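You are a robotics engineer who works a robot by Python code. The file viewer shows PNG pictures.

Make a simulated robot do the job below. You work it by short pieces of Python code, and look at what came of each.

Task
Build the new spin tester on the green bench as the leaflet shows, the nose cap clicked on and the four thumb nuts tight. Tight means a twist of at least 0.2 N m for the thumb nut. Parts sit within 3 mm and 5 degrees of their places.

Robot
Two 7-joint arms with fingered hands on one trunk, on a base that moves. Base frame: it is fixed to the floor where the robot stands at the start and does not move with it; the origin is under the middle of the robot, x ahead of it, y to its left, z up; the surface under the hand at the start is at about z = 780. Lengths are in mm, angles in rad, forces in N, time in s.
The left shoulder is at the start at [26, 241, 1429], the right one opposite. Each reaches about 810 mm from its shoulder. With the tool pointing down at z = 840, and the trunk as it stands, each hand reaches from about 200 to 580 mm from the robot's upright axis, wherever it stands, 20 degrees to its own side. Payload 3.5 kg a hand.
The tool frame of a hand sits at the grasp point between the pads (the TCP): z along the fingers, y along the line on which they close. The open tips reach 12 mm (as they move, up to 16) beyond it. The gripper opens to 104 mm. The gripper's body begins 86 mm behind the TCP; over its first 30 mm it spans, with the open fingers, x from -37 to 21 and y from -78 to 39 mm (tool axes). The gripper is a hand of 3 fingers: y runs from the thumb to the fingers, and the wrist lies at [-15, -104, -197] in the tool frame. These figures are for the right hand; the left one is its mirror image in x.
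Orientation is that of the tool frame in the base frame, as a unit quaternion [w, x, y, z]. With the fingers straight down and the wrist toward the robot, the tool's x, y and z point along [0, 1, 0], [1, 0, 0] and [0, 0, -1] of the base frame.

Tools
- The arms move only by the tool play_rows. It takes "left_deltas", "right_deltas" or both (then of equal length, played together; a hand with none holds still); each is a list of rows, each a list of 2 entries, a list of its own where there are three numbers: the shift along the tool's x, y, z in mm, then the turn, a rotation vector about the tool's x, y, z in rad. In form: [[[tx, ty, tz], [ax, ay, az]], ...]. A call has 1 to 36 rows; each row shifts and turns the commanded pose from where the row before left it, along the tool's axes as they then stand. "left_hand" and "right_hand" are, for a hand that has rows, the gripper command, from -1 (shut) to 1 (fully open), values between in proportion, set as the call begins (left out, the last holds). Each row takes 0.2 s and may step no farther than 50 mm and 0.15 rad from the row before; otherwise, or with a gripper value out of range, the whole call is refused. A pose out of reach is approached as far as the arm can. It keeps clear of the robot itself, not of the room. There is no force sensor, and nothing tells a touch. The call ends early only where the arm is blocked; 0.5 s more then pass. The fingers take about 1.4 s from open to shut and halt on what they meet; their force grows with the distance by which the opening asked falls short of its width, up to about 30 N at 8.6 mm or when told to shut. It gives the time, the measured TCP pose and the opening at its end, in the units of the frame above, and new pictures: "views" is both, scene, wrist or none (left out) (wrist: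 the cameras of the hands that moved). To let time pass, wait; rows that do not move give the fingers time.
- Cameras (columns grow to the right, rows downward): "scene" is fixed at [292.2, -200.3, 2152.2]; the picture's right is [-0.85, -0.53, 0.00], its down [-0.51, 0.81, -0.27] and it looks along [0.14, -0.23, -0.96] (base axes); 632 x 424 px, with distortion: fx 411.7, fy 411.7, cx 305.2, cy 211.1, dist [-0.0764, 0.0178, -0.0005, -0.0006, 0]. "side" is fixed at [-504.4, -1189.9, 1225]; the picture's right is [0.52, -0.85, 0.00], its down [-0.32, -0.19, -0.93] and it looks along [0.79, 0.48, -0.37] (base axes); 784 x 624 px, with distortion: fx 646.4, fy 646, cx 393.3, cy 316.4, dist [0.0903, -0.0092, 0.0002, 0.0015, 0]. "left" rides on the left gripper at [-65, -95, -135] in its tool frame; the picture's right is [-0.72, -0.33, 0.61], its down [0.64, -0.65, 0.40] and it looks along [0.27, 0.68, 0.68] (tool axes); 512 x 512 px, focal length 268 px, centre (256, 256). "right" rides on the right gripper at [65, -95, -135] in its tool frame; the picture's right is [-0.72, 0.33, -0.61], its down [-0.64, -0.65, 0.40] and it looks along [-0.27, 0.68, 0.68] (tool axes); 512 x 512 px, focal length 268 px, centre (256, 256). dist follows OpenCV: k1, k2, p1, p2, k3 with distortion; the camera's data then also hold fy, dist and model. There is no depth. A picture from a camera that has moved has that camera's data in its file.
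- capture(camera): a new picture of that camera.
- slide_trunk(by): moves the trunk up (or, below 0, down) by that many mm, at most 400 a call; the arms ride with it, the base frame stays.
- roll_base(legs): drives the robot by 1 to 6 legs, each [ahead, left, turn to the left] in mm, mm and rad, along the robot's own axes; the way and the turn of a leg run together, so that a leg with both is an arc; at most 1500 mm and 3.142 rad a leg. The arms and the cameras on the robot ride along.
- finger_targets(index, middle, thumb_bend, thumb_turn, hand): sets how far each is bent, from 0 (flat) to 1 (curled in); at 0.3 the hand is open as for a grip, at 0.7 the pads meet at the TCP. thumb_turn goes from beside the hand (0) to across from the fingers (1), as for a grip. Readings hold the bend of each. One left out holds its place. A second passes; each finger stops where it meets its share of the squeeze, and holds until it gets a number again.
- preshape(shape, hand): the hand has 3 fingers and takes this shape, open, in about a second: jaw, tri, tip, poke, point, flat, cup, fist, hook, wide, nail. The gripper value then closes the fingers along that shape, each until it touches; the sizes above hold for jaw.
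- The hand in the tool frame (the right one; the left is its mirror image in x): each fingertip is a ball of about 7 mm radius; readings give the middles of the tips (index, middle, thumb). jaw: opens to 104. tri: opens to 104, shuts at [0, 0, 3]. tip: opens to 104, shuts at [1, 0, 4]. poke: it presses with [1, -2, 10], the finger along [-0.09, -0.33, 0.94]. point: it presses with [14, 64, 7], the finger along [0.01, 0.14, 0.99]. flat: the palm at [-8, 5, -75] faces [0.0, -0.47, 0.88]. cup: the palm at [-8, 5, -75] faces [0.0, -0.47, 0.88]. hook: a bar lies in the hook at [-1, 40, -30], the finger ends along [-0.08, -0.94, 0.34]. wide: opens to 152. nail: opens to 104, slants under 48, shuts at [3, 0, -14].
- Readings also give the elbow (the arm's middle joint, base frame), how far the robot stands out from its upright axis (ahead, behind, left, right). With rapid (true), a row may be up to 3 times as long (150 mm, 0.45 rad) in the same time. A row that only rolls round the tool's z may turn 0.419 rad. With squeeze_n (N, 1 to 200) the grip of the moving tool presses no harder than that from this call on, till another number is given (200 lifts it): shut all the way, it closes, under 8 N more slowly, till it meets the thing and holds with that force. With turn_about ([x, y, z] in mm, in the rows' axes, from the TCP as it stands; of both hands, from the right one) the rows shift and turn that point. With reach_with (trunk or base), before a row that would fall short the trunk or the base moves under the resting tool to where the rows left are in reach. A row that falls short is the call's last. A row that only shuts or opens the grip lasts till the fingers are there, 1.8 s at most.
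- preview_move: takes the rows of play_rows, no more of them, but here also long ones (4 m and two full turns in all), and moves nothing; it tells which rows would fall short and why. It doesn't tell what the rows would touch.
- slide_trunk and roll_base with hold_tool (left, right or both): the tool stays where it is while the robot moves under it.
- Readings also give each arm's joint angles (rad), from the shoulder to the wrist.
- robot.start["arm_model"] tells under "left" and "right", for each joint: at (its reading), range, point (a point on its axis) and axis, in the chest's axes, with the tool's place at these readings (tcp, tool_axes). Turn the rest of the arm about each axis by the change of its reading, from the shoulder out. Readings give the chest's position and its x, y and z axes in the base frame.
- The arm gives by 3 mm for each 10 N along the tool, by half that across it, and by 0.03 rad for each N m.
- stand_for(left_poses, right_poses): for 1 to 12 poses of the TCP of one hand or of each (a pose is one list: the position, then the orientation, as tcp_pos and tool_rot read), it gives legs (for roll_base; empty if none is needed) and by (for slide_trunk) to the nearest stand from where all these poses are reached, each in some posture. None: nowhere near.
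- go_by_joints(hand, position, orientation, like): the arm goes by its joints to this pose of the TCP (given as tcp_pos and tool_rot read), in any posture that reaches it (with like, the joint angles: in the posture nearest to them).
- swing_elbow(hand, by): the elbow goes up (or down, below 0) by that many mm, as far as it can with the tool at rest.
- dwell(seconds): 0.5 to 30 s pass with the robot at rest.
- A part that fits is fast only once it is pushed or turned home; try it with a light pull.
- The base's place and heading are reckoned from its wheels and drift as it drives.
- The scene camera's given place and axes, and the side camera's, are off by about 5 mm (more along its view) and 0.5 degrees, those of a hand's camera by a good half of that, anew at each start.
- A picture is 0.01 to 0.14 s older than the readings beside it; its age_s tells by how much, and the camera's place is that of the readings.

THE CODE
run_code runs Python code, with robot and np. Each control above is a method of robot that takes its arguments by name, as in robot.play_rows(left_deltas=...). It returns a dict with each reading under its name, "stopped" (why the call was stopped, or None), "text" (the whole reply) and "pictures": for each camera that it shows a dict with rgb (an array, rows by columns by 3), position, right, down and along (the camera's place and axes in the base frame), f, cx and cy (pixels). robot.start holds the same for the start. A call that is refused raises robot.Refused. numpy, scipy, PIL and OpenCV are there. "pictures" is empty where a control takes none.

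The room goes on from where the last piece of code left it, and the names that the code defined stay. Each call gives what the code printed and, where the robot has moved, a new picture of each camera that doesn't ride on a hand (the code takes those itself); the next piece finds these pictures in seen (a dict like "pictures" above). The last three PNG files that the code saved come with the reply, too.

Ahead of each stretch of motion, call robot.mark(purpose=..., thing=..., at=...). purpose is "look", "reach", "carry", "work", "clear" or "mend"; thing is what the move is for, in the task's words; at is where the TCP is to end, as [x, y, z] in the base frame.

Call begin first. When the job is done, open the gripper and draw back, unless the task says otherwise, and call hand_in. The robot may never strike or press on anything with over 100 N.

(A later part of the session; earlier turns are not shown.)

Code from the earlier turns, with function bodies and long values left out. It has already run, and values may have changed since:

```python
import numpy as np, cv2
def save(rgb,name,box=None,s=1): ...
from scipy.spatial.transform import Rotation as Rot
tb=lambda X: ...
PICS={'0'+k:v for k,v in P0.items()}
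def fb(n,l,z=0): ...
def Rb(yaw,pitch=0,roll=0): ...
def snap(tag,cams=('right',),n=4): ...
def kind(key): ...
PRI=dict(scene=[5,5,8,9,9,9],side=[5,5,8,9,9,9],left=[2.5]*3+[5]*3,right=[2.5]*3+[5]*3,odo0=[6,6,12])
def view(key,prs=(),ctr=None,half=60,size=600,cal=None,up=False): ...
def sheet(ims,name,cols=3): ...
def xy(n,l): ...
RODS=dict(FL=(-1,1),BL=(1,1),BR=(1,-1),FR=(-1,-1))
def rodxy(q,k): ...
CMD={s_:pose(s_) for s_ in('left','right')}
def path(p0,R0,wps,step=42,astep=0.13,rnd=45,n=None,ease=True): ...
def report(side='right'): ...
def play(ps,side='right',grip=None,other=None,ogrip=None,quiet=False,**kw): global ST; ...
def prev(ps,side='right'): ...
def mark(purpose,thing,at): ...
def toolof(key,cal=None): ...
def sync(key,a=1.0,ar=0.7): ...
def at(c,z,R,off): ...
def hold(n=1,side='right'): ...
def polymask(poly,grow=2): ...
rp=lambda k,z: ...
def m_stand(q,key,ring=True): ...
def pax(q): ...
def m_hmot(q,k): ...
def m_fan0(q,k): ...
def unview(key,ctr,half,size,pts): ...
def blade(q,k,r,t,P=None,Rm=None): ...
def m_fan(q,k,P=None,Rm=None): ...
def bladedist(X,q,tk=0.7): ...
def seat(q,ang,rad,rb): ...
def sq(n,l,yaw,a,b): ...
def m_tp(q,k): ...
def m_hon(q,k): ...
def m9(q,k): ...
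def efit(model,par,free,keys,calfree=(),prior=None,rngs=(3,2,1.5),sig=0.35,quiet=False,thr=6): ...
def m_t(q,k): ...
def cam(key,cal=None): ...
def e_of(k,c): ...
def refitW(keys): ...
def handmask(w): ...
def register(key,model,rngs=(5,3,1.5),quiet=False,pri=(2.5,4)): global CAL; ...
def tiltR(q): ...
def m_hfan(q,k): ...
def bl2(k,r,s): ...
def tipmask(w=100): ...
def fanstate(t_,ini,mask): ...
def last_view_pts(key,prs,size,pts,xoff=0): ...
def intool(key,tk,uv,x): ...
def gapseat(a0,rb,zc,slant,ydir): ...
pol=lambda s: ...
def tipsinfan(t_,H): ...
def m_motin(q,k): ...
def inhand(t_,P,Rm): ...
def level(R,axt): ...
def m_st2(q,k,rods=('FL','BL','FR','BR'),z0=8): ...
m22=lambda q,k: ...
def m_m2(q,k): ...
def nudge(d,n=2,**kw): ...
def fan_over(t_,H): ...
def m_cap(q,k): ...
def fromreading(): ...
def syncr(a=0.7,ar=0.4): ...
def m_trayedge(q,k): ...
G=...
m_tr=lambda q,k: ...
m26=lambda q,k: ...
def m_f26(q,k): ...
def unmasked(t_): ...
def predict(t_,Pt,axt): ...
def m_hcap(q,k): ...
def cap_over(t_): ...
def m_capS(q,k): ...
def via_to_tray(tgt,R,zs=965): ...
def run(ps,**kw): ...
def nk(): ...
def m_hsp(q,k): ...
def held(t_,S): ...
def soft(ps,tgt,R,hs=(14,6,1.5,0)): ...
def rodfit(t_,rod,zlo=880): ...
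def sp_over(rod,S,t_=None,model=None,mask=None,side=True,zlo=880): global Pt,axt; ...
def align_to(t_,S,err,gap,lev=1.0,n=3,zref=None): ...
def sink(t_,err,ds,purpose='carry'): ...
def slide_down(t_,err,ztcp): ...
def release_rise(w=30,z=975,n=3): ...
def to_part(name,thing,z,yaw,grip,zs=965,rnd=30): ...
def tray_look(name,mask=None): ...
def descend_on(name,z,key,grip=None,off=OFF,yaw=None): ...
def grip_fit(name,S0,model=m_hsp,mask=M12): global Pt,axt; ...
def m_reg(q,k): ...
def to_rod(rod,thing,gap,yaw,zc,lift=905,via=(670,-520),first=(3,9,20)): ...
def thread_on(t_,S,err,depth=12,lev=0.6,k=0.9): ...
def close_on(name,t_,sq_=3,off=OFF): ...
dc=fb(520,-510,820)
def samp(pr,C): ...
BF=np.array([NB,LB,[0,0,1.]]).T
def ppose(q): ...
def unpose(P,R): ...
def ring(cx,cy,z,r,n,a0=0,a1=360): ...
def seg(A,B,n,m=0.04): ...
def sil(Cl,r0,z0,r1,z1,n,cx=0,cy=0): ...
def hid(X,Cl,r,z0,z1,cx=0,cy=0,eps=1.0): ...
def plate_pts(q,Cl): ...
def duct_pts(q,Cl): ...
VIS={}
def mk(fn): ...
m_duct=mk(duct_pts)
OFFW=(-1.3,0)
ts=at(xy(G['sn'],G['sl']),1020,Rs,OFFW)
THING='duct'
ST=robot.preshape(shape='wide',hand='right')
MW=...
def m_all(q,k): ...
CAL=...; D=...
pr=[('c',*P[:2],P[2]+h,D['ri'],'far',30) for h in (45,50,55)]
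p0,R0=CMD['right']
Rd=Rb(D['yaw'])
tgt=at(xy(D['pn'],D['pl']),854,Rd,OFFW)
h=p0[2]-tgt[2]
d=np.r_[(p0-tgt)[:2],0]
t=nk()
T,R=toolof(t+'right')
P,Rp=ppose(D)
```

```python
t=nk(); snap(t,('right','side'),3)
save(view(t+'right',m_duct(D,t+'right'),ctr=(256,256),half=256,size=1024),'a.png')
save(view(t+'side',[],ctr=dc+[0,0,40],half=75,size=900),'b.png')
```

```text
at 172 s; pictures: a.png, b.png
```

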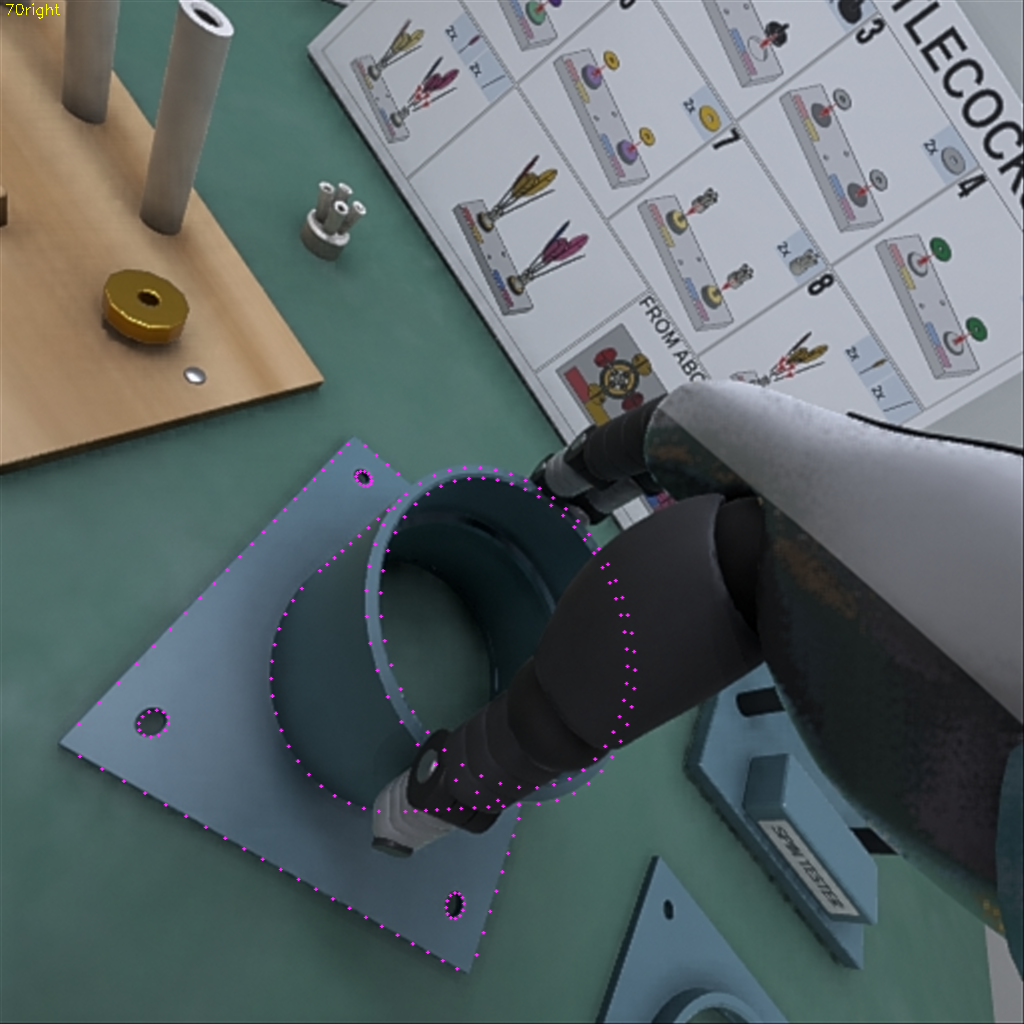

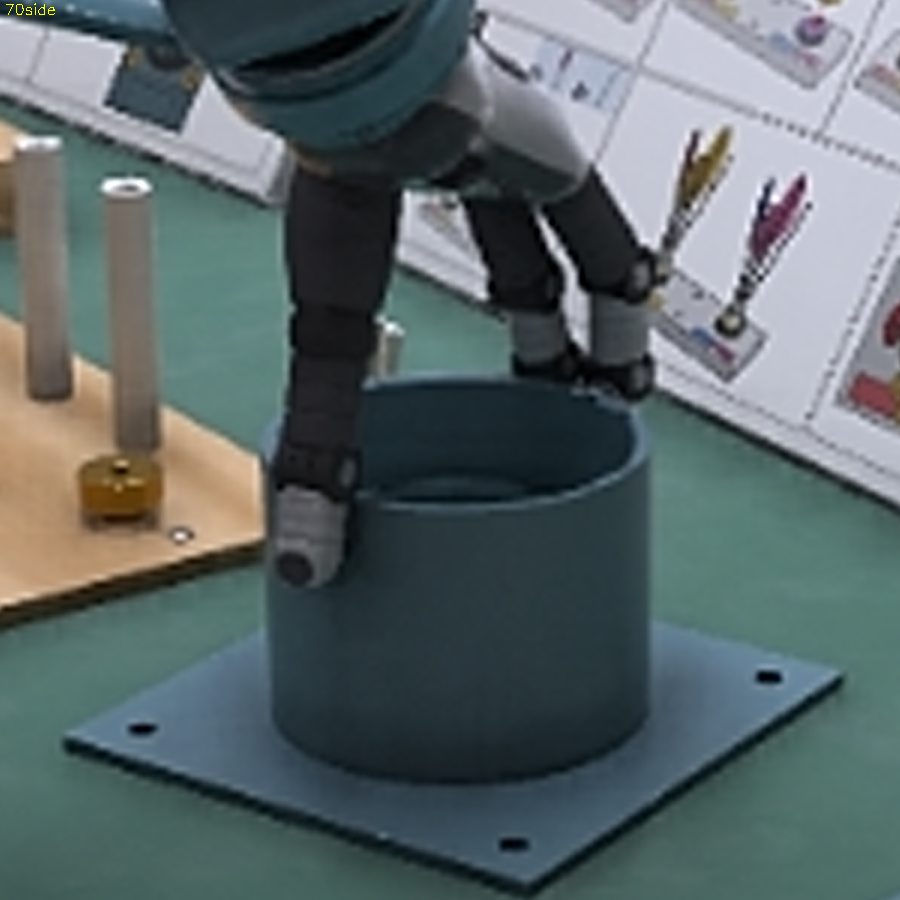

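```python
MD=polymask([(525,470),(590,415),(660,385),(740,372),(850,405),(1024,450),(1024,990),(880,860),(765,675),(620,760),(500,835),(410,865),(365,850),(370,800),(415,735),(520,665),(555,595),(600,540),(560,510)])
PICS[t+'right']['mask']=MD
register(t+'right',lambda q,k:m_tr(G,k)+m_tp(G,k)+m_duct(D,k))
P6=['pn','pl','pz','yaw','tn','tl']
def heldR(t_,Q):
    P,Rp=ppose(Q); T,R=toolof(t_+'right'); return R.T@(P-T),R.T@Rp
def predR(t_,Q,H):
    T,R=toolof(t_+'right'); return dict(Q,**unpose(T+R@H[0],R@H[1]))
def showH(H): print('in tool',H[0],'turn',Rot.from_matrix(H[1]@(Rb(0).T@BF).T).as_rotvec()*1000)
D2,_=efit(m_duct,D,P6,[t+'right',t+'side'],rngs=(2,1.5,1)); H=heldR(t,D2); showH(H)
sync(t+'right',1,0.8); p0,R0=CMD['right']
mark('carry',THING,ts)
play([(p0+[0,0,h],R0) for h in(0,0,4,14,28,36)],squeeze_n=14); print(ST['right_fingertips'])
t=nk(); snap(t,('right','side'),3); PICS[t+'right']['mask']=MD
register(t+'right',lambda q,k:m_tr(G,k)+m_tp(G,k),pri=(1.5,2.5))
D2,_=efit(m_duct,predR(t,D,H),P6,[t+'right',t+'side'],rngs=(4,2,1.5,1)); H=heldR(t,D2); showH(H)
sheet([view(t+'right',m_duct(D2,t+'right'),ctr=(256,256),half=256,size=900),view(t+'side',m_duct(D2,t+'side'),ctr=dc+[0,0,50],half=75,size=900)],'a.png')
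```

```text
70right 290/770 med 0.28;
e [ 0.33  0.59 -0.16 -0.25 -0.2   1.27] tcp [ 519.34 -510.03  853.91]
pn=520.85(0.06)  pl=-512.25(0.06)  pz=783.97(0.09)  yaw=19.70(0.06)  tn=-0.08(1.22)  tl=0.74(1.11)
    70right 152/226 med 0.18;    70side 219/235 med 0.15;
in tool [-2.59  0.62 69.94] turn [ 0.91 -0.58 -0.91]
right t=174.0 at [ 521.75 -511.36  883.5 ] yaw 19.5 meas-cmd [ 2.41 -1.34 -6.41] rot [ 2.92 -2.52 -1.57] w=96.7 q=[-0.698, 0.26, -0.063, 2.051, -0.201, -0.735, 0.599] chest z 1420.6 stopped=None
[[7.0, 58.6, 3.4], [-11.3, 54.1, 3.4], [0.2, -59.0, 3.1]]

    71right 175/544 med 0.21;
e [-0.17 -0.46 -1.77  2.72 -2.   -0.81] tcp [ 518.85 -511.19  889.78]
pn=518.68(0.06)  pl=-515.30(0.07)  pz=816.85(0.09)  yaw=19.66(0.06)  tn=25.30(1.17)  tl=19.29(1.21)
    71right 152/226 med 0.24;    71side 222/235 med 0.14;
in tool [-3.71 -1.63 72.93] turn [31.82 -8.14 -3.49]
at 174 s; pictures: scene, side, a.png
```

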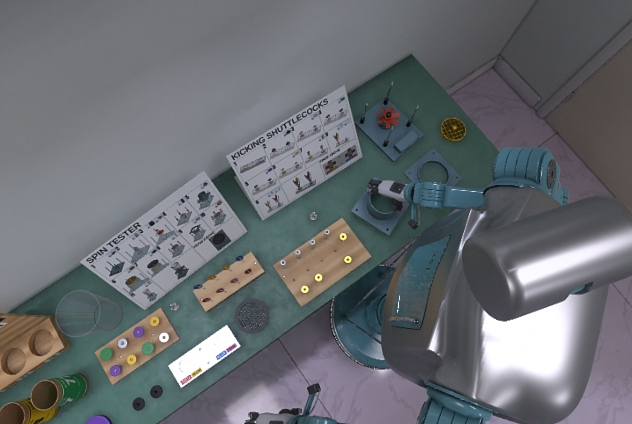

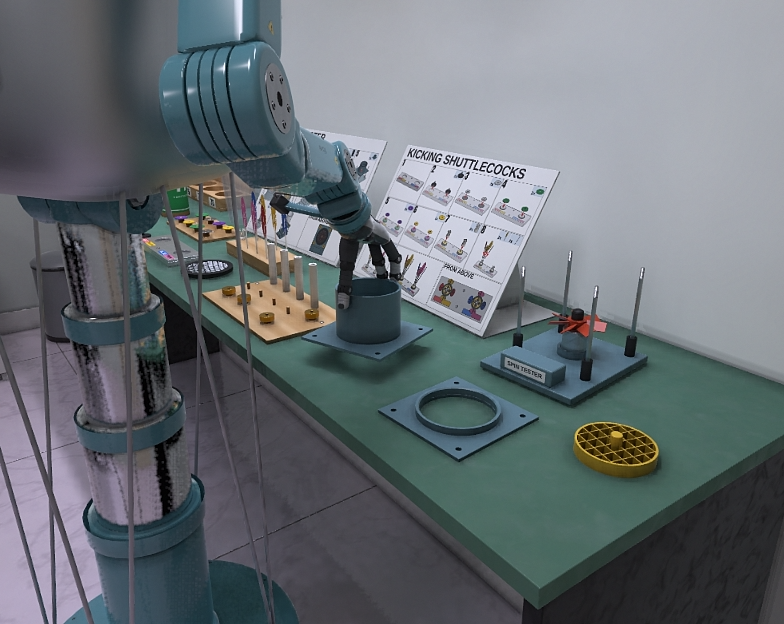

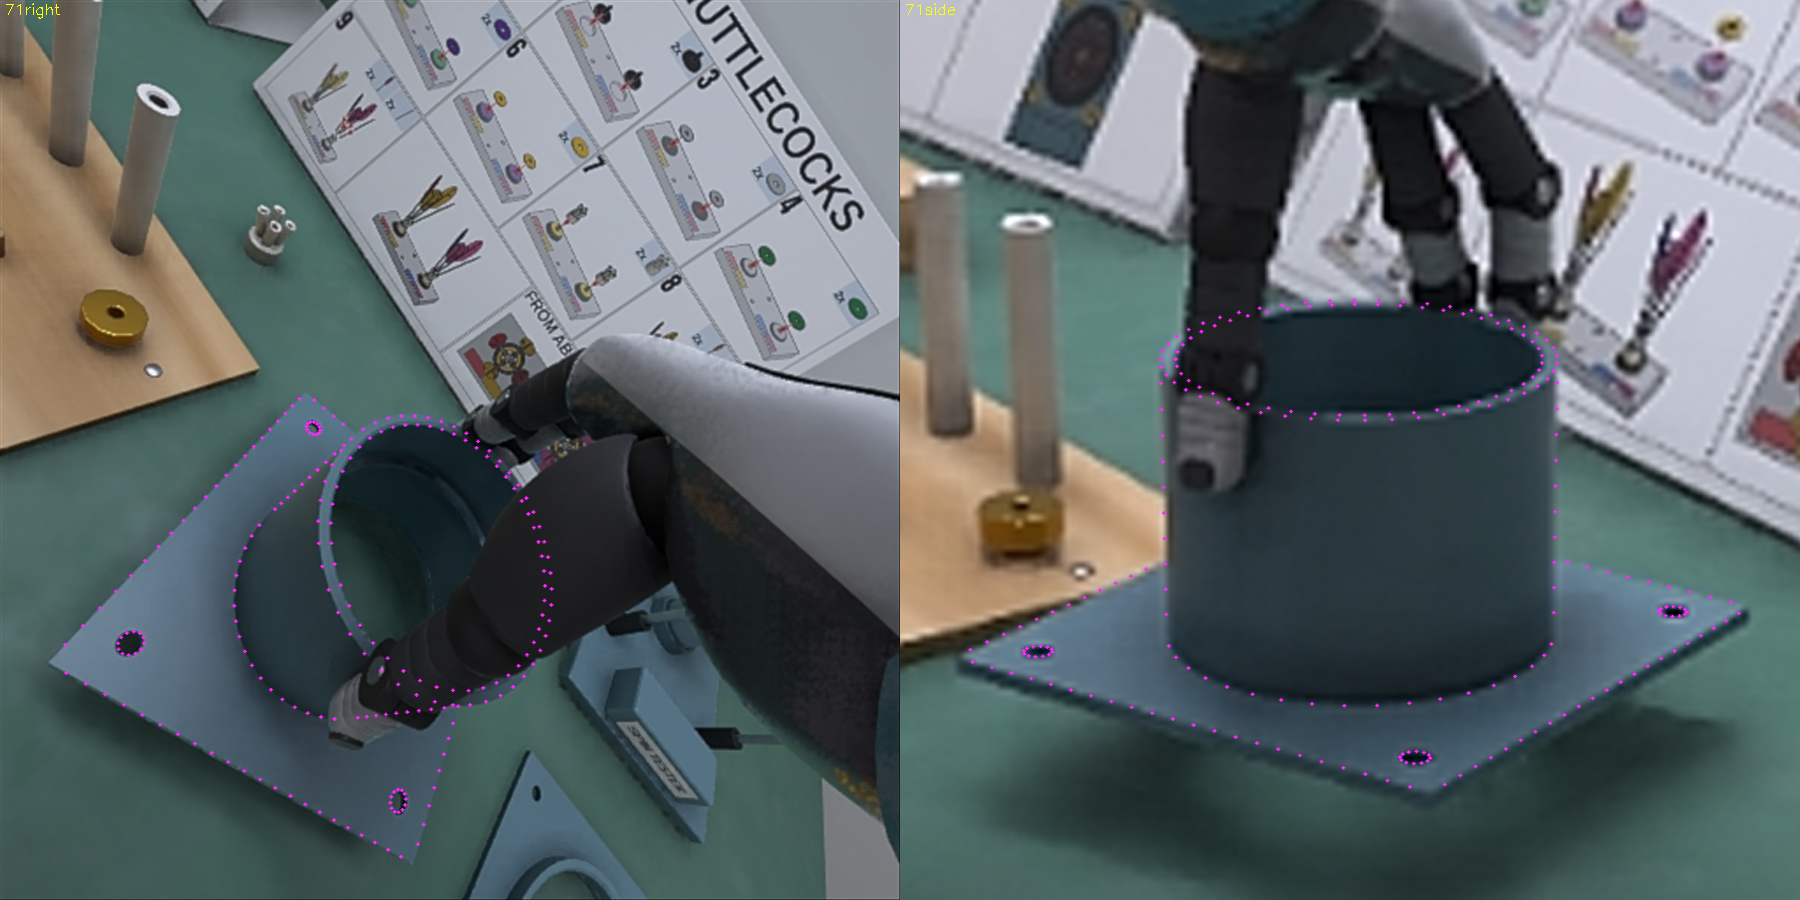

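```python
t=nk(); snap(t,('right','side'),3); PICS[t+'right']['mask']=MD
register(t+'right',lambda q,k:m_tr(G,k)+m_tp(G,k),pri=(1.5,2.5))
D2,_=efit(m_duct,predR(t,D,H),P6,[t+'right',t+'side'],rngs=(2,1.5,1)); H=heldR(t,D2); showH(H)
print(robot.capture(camera='side')['clock'])
```

```text
72right 175/544 med 0.20;
e [-0.24 -0.44 -1.8   2.61 -2.27 -0.79] tcp [ 518.81 -511.17  889.78]
pn=518.67(0.06)  pl=-515.29(0.07)  pz=816.83(0.09)  yaw=19.66(0.06)  tn=25.36(1.18)  tl=19.57(1.22)
    72right 151/226 med 0.22;    72side 223/235 med 0.14;
in tool [-3.71 -1.63 72.96] turn [32.23 -8.23 -3.49]
Traceback (most recent call last):
  File "code107", line 5, in <module>
    print(robot.capture(camera='side')['clock'])
          ~~~~~~~~~~~~~~~~~~~~~~~~~~~~^^^^^^^^^
KeyError: 'clock'
at 174 s; pictures: none, as the robot has not moved
```

```python
ST=robot.dwell(seconds=1.0); report(); print(ST['right_fingertips'])
t=nk(); snap(t,('right','side'),3); PICS[t+'right']['mask']=MD
register(t+'right',lambda q,k:m_tr(G,k)+m_tp(G,k),pri=(1.5,2.5))
D2,_=efit(m_duct,predR(t,D,H),P6,[t+'right',t+'side'],rngs=(2,1.5,1)); H=heldR(t,D2); showH(H)
```

```text
right t=175.0 at [ 521.98 -511.38  883.5 ] yaw 19.5 meas-cmd [ 2.64 -1.35 -6.41] rot [ 2.92 -2.52 -1.57] w=100.3 q=[-0.698, 0.26, -0.063, 2.051, -0.201, -0.733, 0.599] chest z 1420.6 stopped=None
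[[7.0, 58.6, 3.4], [-11.7, 54.7, 5.6], [-0.6, -57.9, 1.6]]

    73right 177/544 med 0.21;
e [-0.12 -0.43 -1.73  2.75 -1.88 -0.88] tcp [ 519.1  -511.34  889.8 ]
pn=518.75(0.07)  pl=-513.43(0.07)  pz=816.58(0.09)  yaw=20.20(0.06)  tn=29.91(1.23)  tl=-5.74(1.21)
    73right 151/226 med 0.24;    73side 229/235 med 0.20;
in tool [-1.74 -1.17 73.22] turn [ 28.09  17.04 -12.78]
at 175 s; pictures: scene, side
```

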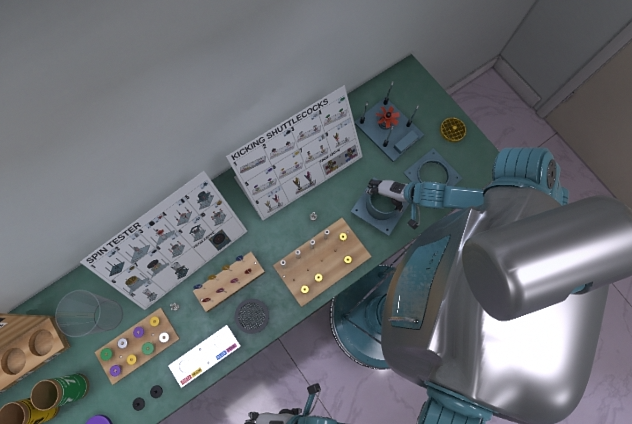

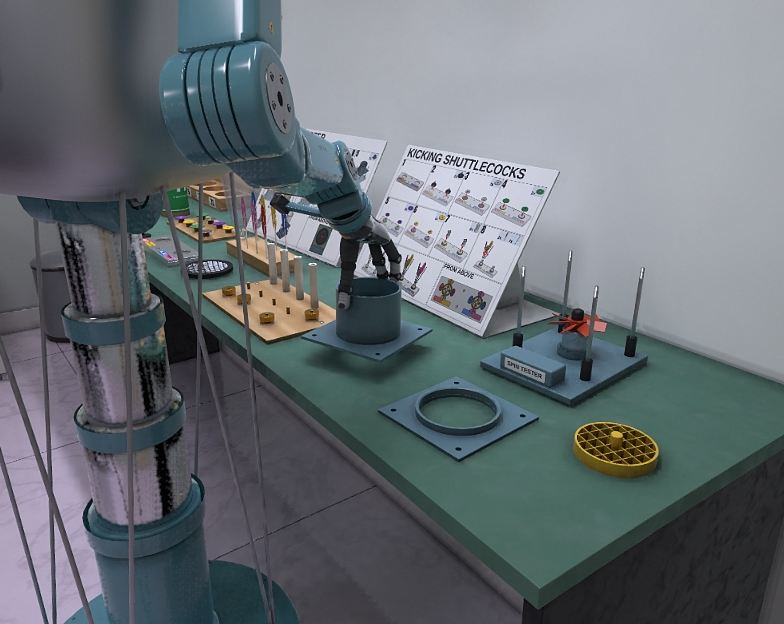

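```python
def tool_for(H,n,l,z,yaw):
    P,Rp=ppose(dict(pn=n,pl=l,pz=z,yaw=yaw,tn=0,tl=0)); R=Rp@H[1].T; return P-R@H[0],R
Hm=(np.array([-2.6,-1.3,73.2]),Rot.from_rotvec([0.029,0.005,-0.010]).as_matrix()@(Rb(0).T@BF))
ts,Rs=tool_for(Hm,G['sn'],G['sl'],G['rz']+13,G['syaw'])
sync(t+'right',1,0.8); p0,R0=CMD['right']
ps=soft(path(p0,R0,[(p0+fb(5,-8,45),R0),(fb(565,-565,1005),Rb(15)),(fb(640,-640,1048),Rb(10)),(ts+[0,0,24],Rs)],step=34,rnd=50),ts,Rs,(15,7,2,0))
for p,R in ps:
    c=p+R@Hm[0]; Rp=R@Hm[1]; f=Rp.T@(np.r_[rodxy(G,'FL'),G['rz']]-c); print(tb(c).round(),f.round())
print(prev(ps))
```

```text
[ 521. -517.  832.] [ 105. -204.  110.]
[ 527. -525.  861.] [ 102. -194.   80.]
[ 538. -539.  886.] [ 101. -175.   55.]
[ 552. -554.  909.] [  98. -153.   32.]
[ 569. -572.  929.] [  91. -129.   12.]
[ 587. -591.  944.] [  82. -104.   -4.]
[ 607. -611.  957.] [ 69. -78. -16.]
[ 629. -631.  966.] [ 54. -52. -27.]
[ 652. -651.  972.] [ 36. -28. -34.]
[ 677. -669.  975.] [ 14.  -5. -37.]
[ 703. -688.  975.] [ -9.  17. -37.]
[ 729. -706.  975.] [-33.  38. -37.]
[ 748. -719.  975.] [-51.  53. -37.]
[ 757. -725.  975.] [-60.  60. -37.]
[ 757. -725.  966.] [-60.  60. -28.]
[ 757. -725.  958.] [-60.  60. -20.]
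[ 757. -725.  953.] [-60.  60. -15.]
[ 757. -725.  951.] [-60.  60. -13.]
every row is in reach
right fingertips at the last pose, as now bent (base frame): [[478.0, -971.0, 1017.0], [471.0, -986.0, 1014.0], [365.0, -942.0, 1014.0]]
at 175 s; pictures: scene, side
```

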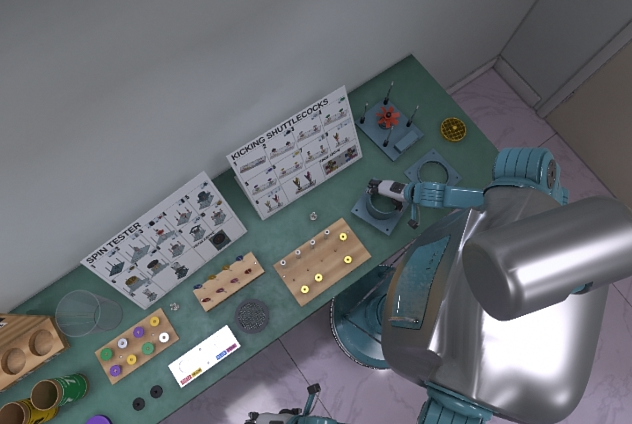

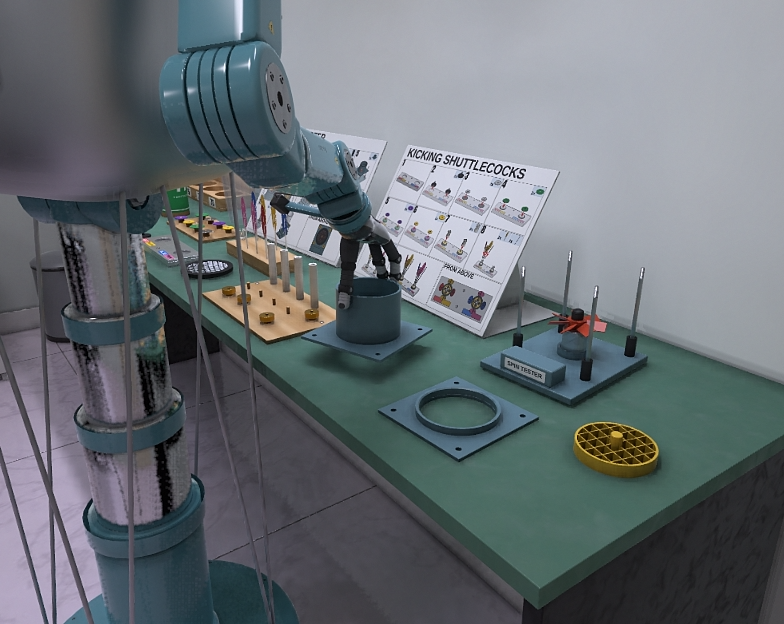

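```python
ps=soft(path(p0,R0,[(p0+fb(5,-8,50),R0),(fb(565,-565,1018),Rb(15)),(fb(640,-640,1052),Rb(10)),(ts+[0,0,24],Rs)],step=34,rnd=50),ts,Rs,(15,7,2,0))
mark('carry',THING,ts); run(ps); print(ST['right_fingertips'])
t=nk(); snap(t,('right','side','scene'),3); PICS[t+'right']['mask']=MD
D2=predR(t,D,Hm); print({k:round(D2[k],1) for k in P6})
sc_=np.r_[xy(G['sn'],G['sl']),950]
sheet([view(t+'right',m_duct(D2,t+'right')+m_reg(G,t+'right'),ctr=(256,256),half=256,size=900),view(t+'side',m_duct(D2,t+'side'),ctr=sc_,half=85,size=900)],'a.png')
save(view(t+'scene',m_duct(D2,t+'scene'),ctr=sc_,half=50,size=800),'b.png')
```

```text
right t=179.0 at [ 758.12 -722.18 1018.5 ] yaw 5.3 meas-cmd [ 2.07  0.34 -5.46] rot [ 0.41 -4.6   2.04] w=97.7 q=[-0.674, 0.911, 0.517, 1.773, 0.731, -0.785, 0.468] chest z 1420.1 stopped=None
[[5.8, 56.3, 4.4], [-11.6, 56.3, 4.3], [-0.5, -57.4, 1.6]]
{'pn': np.float64(756.9), 'pl': np.float64(-724.2), 'pz': np.float64(949.2), 'yaw': np.float64(6.1), 'tn': np.float64(-1.2), 'tl': np.float64(-2.4)}
at 179 s; pictures: scene, side, a.png, b.png
```

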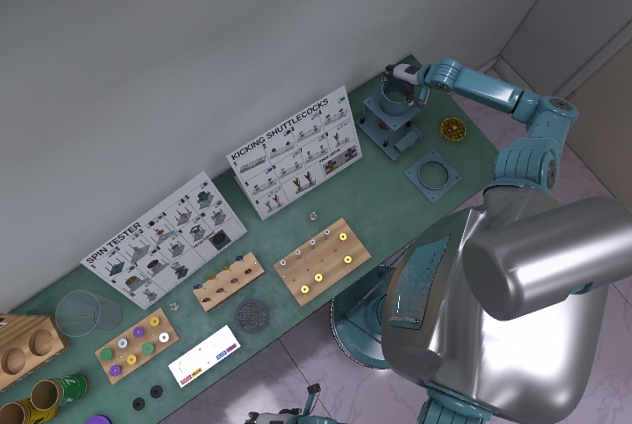

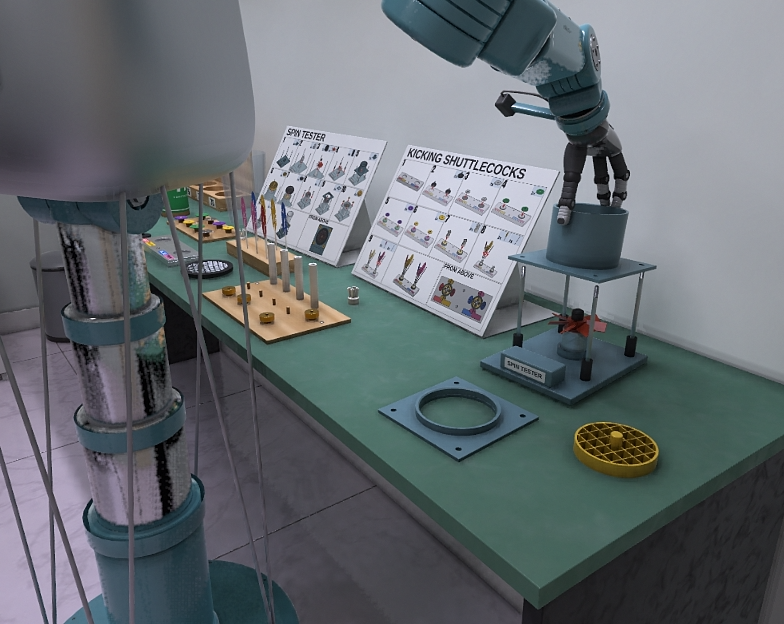

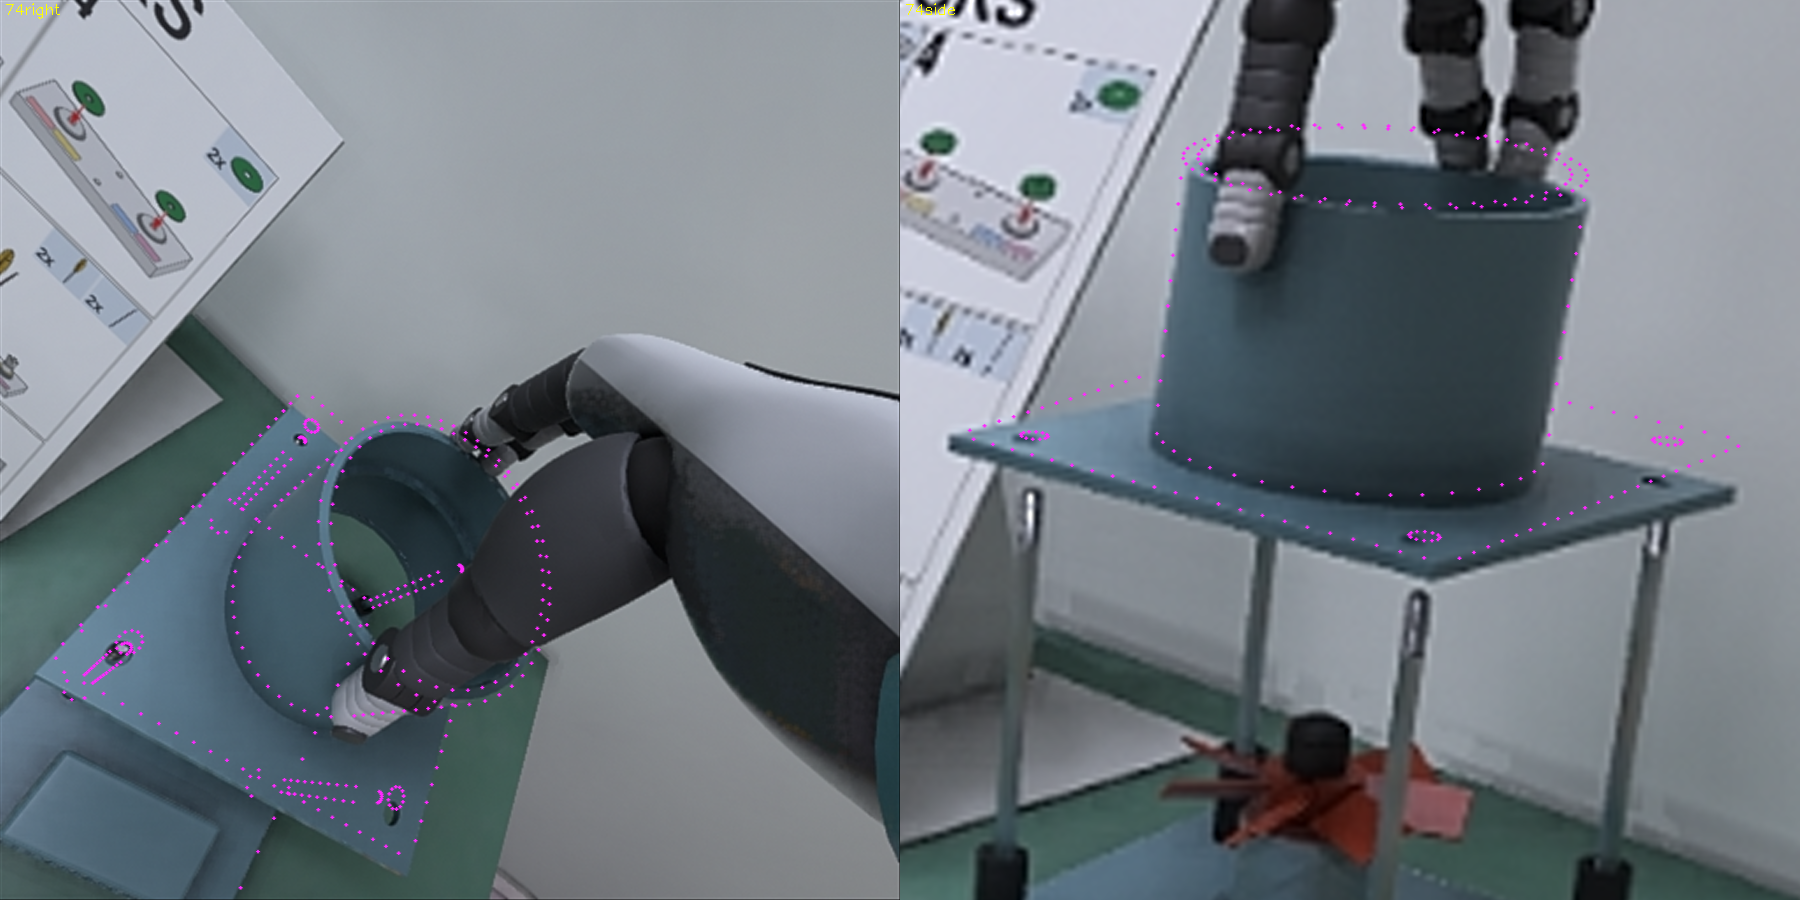

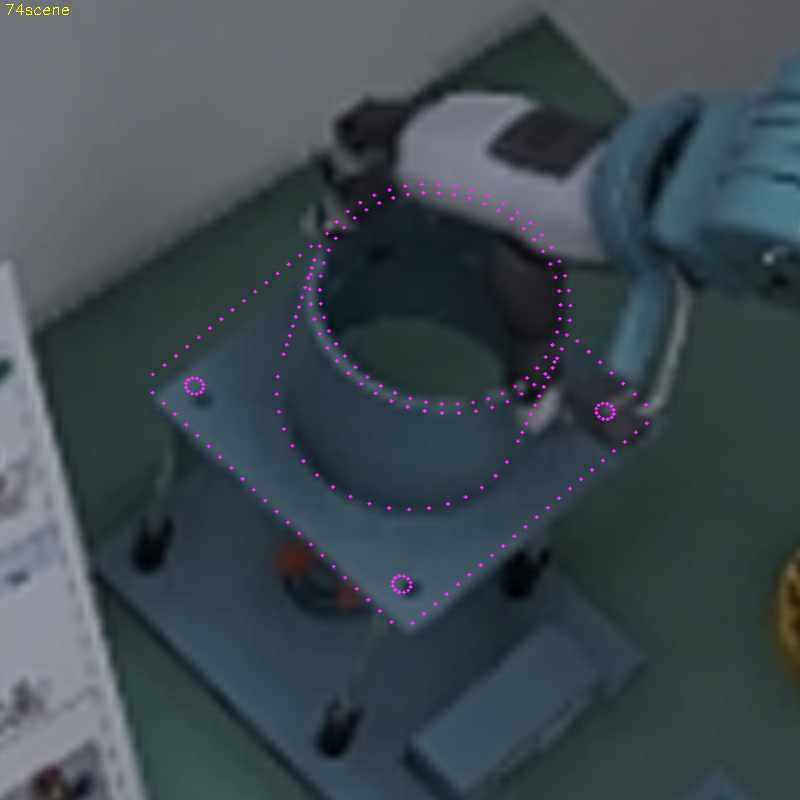

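```python
D3=dict(D2,pn=D2['pn']-6,pz=D2['pz']-4.5,tn=70)
VIS.clear()
D3,_=efit(m_duct,D3,P6,[t+'side'],rngs=(5,3,2),prior=dict(pn=(D3['pn'],3),pl=(D3['pl'],2)))
D3,_=efit(m_duct,D3,P6,[t+'right',t+'side'],rngs=(5,3,2,1.5))
PRI['e_'+t+'right']=[1.2]*3+[2.5]*3
D3,CAL=efit(m_duct,D3,P6,[t+'right',t+'side',t+'scene'],calfree=['e_'+t+'right'],rngs=(2,1.5,1))
print(CAL['e_'+t+'right']); H=heldR(t,D3); showH(H)
def holes(Q):
    P,R=ppose(Q)
    for k,(a,b) in RODS.items():
        h=P+R@np.array([a*Q['hs'],b*Q['hs'],0]); print(k,'hole-rod',tb(h-np.r_[rodxy(G,k),G['rz']]))
holes(D3)
sheet([view(t+'right',m_duct(D3,t+'right')+m_reg(G,t+'right'),ctr=(256,256),half=256,size=900),view(t+'side',m_duct(D3,t+'side'),ctr=sc_,half=85,size=900)],'a.png')
save(view(t+'side',[],ctr=sc_+[0,0,75],half=45,size=900),'b.png')
```

```text
pn=751.62(1.09)  pl=-725.81(0.81)  pz=944.09(0.36)  yaw=5.58(0.39)  tn=82.43(1.95)  tl=9.89(1.89)
    74side 235/236 med 0.25;
pn=752.01(0.07)  pl=-725.17(0.07)  pz=944.03(0.08)  yaw=5.65(0.07)  tn=82.25(1.21)  tl=6.67(1.11)
    74right 159/227 med 0.27;    74side 232/236 med 0.27;
pn=751.50(0.22)  pl=-726.21(0.19)  pz=944.23(0.10)  yaw=5.51(0.13)  tn=81.27(1.39)  tl=8.46(1.42)
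    74right 155/227 med 0.24;    74side 229/236 med 0.24;    74scene 199/235 med 0.24;
[-0.    0.9   0.27  1.08 -1.37  0.25]
in tool [-3.04 -6.51 77.51] turn [112.24   3.34  -1.36]
FL hole-rod [-5.21 -0.53 11.31]
BL hole-rod [-5.57 -1.07  1.54]
BR hole-rod [-6.06 -1.11  1.62]
FR hole-rod [-5.71 -0.57 11.39]
at 179 s; pictures: a.png, b.png
```

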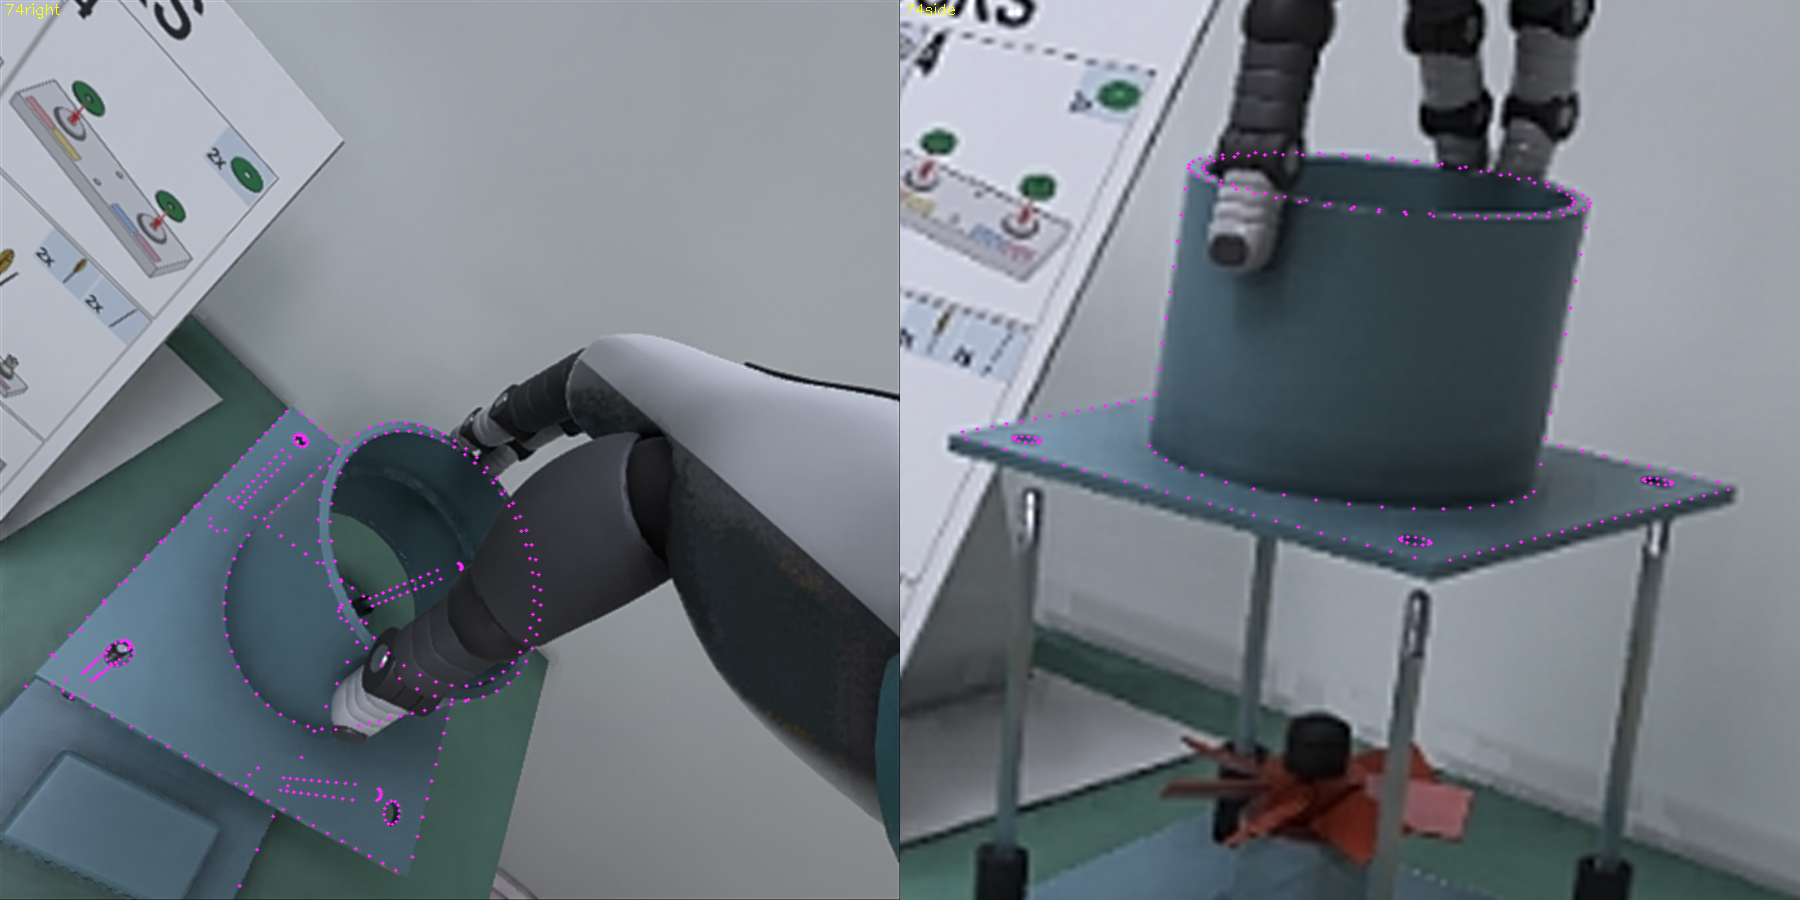

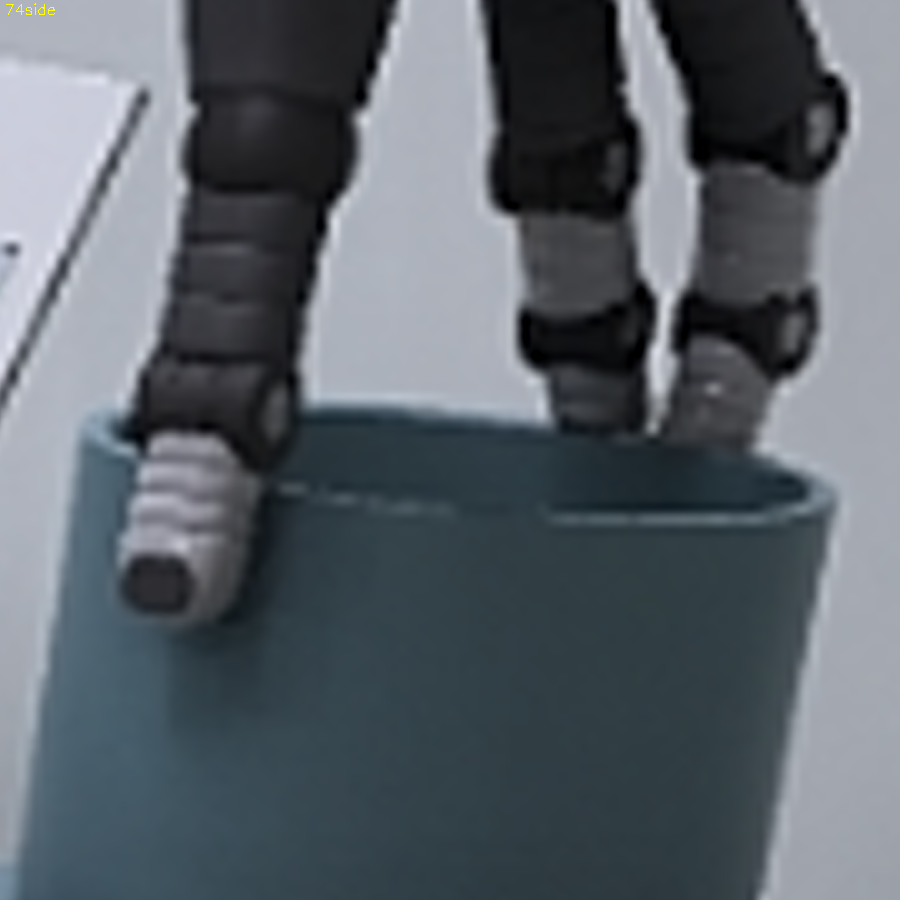

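```python
sync(t+'right',1,1); p0,R0=CMD['right']; fw=R0[:,1]*[1,1,0]; fw/=np.linalg.norm(fw)
ps=[(p0-fw*a-[0,0,h],R0) for a,h in((0.5,2.5),(2.3,6),(4.3,9.5),(5.5,12.5),(5.5,14.5))]
mark('mend',THING,ps[-1][0]); play(ps,squeeze_n=7); print(ST['right_fingertips'])
def duct_look(Q,keys=('right','side','scene'),rngs=(4,2,1.5),free=P6,model=None,mask=None,show=True):
    model=model or m_duct
    t=nk(); snap(t,('right','side','scene'),3); PICS[t+'right']['mask']=MD if mask is None else mask
    Q,_=efit(model,Q,free,[t+'side',t+'right'],rngs=rngs,quiet=True)
    global CAL
    PRI['e_'+t+'right']=[1.2]*3+[2.5]*3
    Q,CAL=efit(model,Q,free,[t+k for k in keys],calfree=['e_'+t+'right'],rngs=(2,1.5,1))
    print(CAL['e_'+t+'right']); holes(Q); c=ppose(Q)[0]
    if show: sheet([view(t+'right',model(Q,t+'right')+m_reg(G,t+'right'),ctr=(256,256),half=256,size=900),view(t+'side',model(Q,t+'side'),ctr=c+[0,0,10],half=85,size=900)],'a.png')
    return t,Q
t,D3=duct_look(dict(D3,tn=0,tl=0,pz=G['rz'])); H=heldR(t,D3); showH(H)
```

```text
right t=180.5 at [ 755.57 -722.05 1008.  ] yaw 5.6 meas-cmd [5.75 0.95 0.61] rot [  2.77 -16.9    3.06] w=94.6 q=[-0.665, 0.887, 0.496, 1.758, 0.707, -0.749, 0.461] chest z 1419.9 stopped=None
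[[5.8, 56.6, 3.0], [-11.3, 53.9, 4.3], [-1.6, -58.4, 1.6]]
pn=751.55(0.22)  pl=-726.60(0.18)  pz=938.61(0.10)  yaw=5.72(0.13)  tn=-0.31(1.41)  tl=1.37(1.41)
    75right 153/226 med 0.34;    75side 229/235 med 0.20;    75scene 201/236 med 0.29;
[ 0.27  0.07 -0.2   0.47 -1.89 -0.39]
FL hole-rod [-5.56 -1.18  0.75]
BL hole-rod [-5.56 -1.24  0.77]
BR hole-rod [-5.62 -1.24  0.93]
FR hole-rod [-5.62 -1.18  0.91]
in tool [-3.5  -4.53 72.53] turn [46.67  2.72 -4.65]
at 181 s; pictures: scene, side, a.png
```

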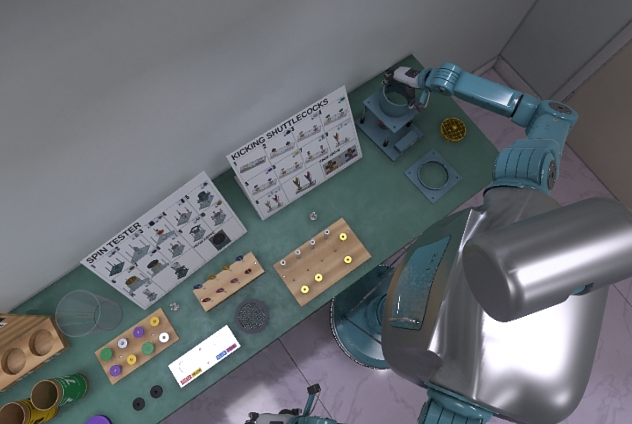

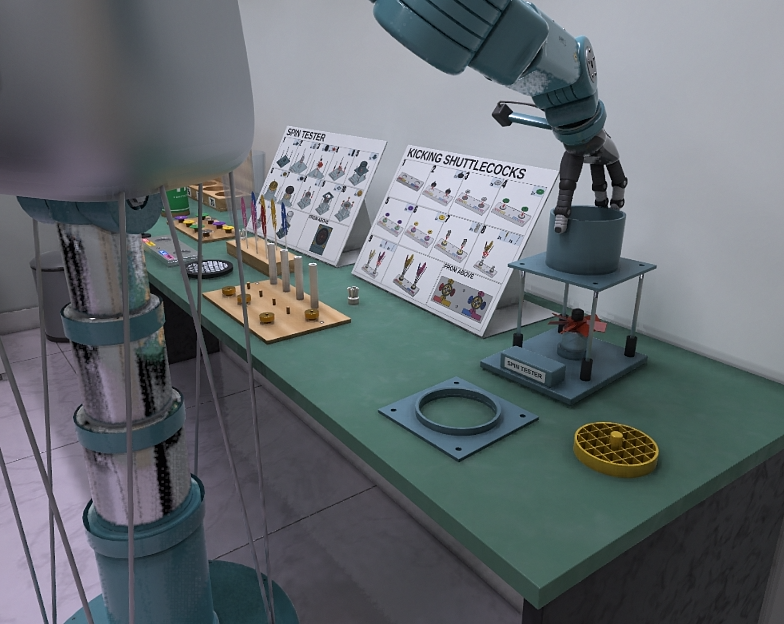

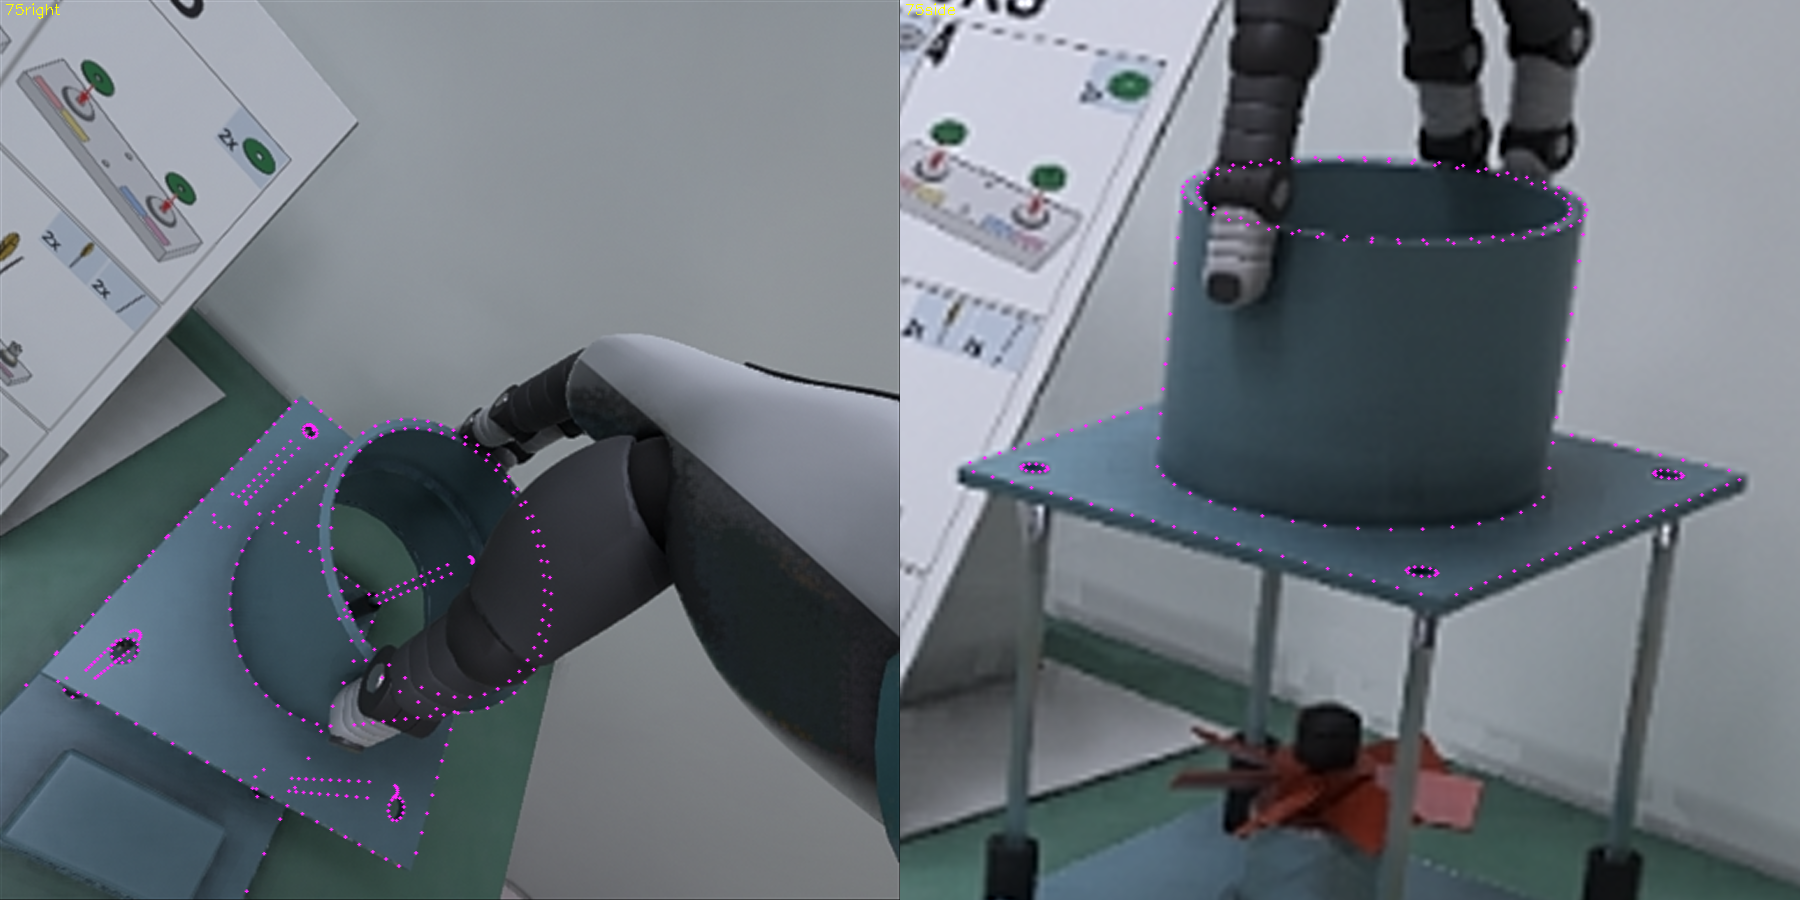

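```python
pc,Rc=CMD['right']; T,R=toolof(t+'right'); print(tb(T-pc))
Rd=Rb(D3['yaw']); tgt=at(xy(D3['pn'],D3['pl']),D3['pz']+80-19.5,Rd,(-1.8,0))
pu=pc+0.7*(T-pc)
mark('mend',THING,tgt)
ps=[(pu,Rc)]*2+path(pu,Rc,[(tgt,Rd)],n=3)
play(ps,grip=2*117/152-1); print(ST['right_fingertips'])
t,D3=duct_look(D3,mask=MD|MW,rngs=(2,1.5)); H=heldR(t,D3); showH(H)
```

```text
[2.48 0.28 3.86]
right t=182.0 at [ 755.12 -726.14  995.1 ] yaw 5.4 meas-cmd [ 3.75 -1.34 -4.01] rot [ 8.22  2.08 -5.83] w=120.2 q=[-0.635, 0.92, 0.449, 1.693, 0.763, -0.749, 0.436] chest z 1420.3 stopped=None
[[6.4, 67.4, -1.8], [-11.1, 65.3, 1.6], [-0.4, -65.8, -1.9]]
pn=751.66(0.22)  pl=-726.62(0.19)  pz=938.67(0.10)  yaw=6.05(0.13)  tn=-0.42(1.45)  tl=0.55(1.46)
    76right 121/225 med 0.23;    76side 218/235 med 0.20;    76scene 195/236 med 0.26;
[ 0.29  1.31 -0.94  2.94 -1.4  -1.65]
FL hole-rod [-5.75 -1.58  0.84]
BL hole-rod [-5.82 -0.96  0.89]
BR hole-rod [-5.2  -0.89  0.96]
FR hole-rod [-5.13 -1.51  0.91]
in tool [-0.19 -1.27 59.71] turn [ -3.17  -5.03 -11.42]
at 182 s; pictures: scene, side, a.png
```

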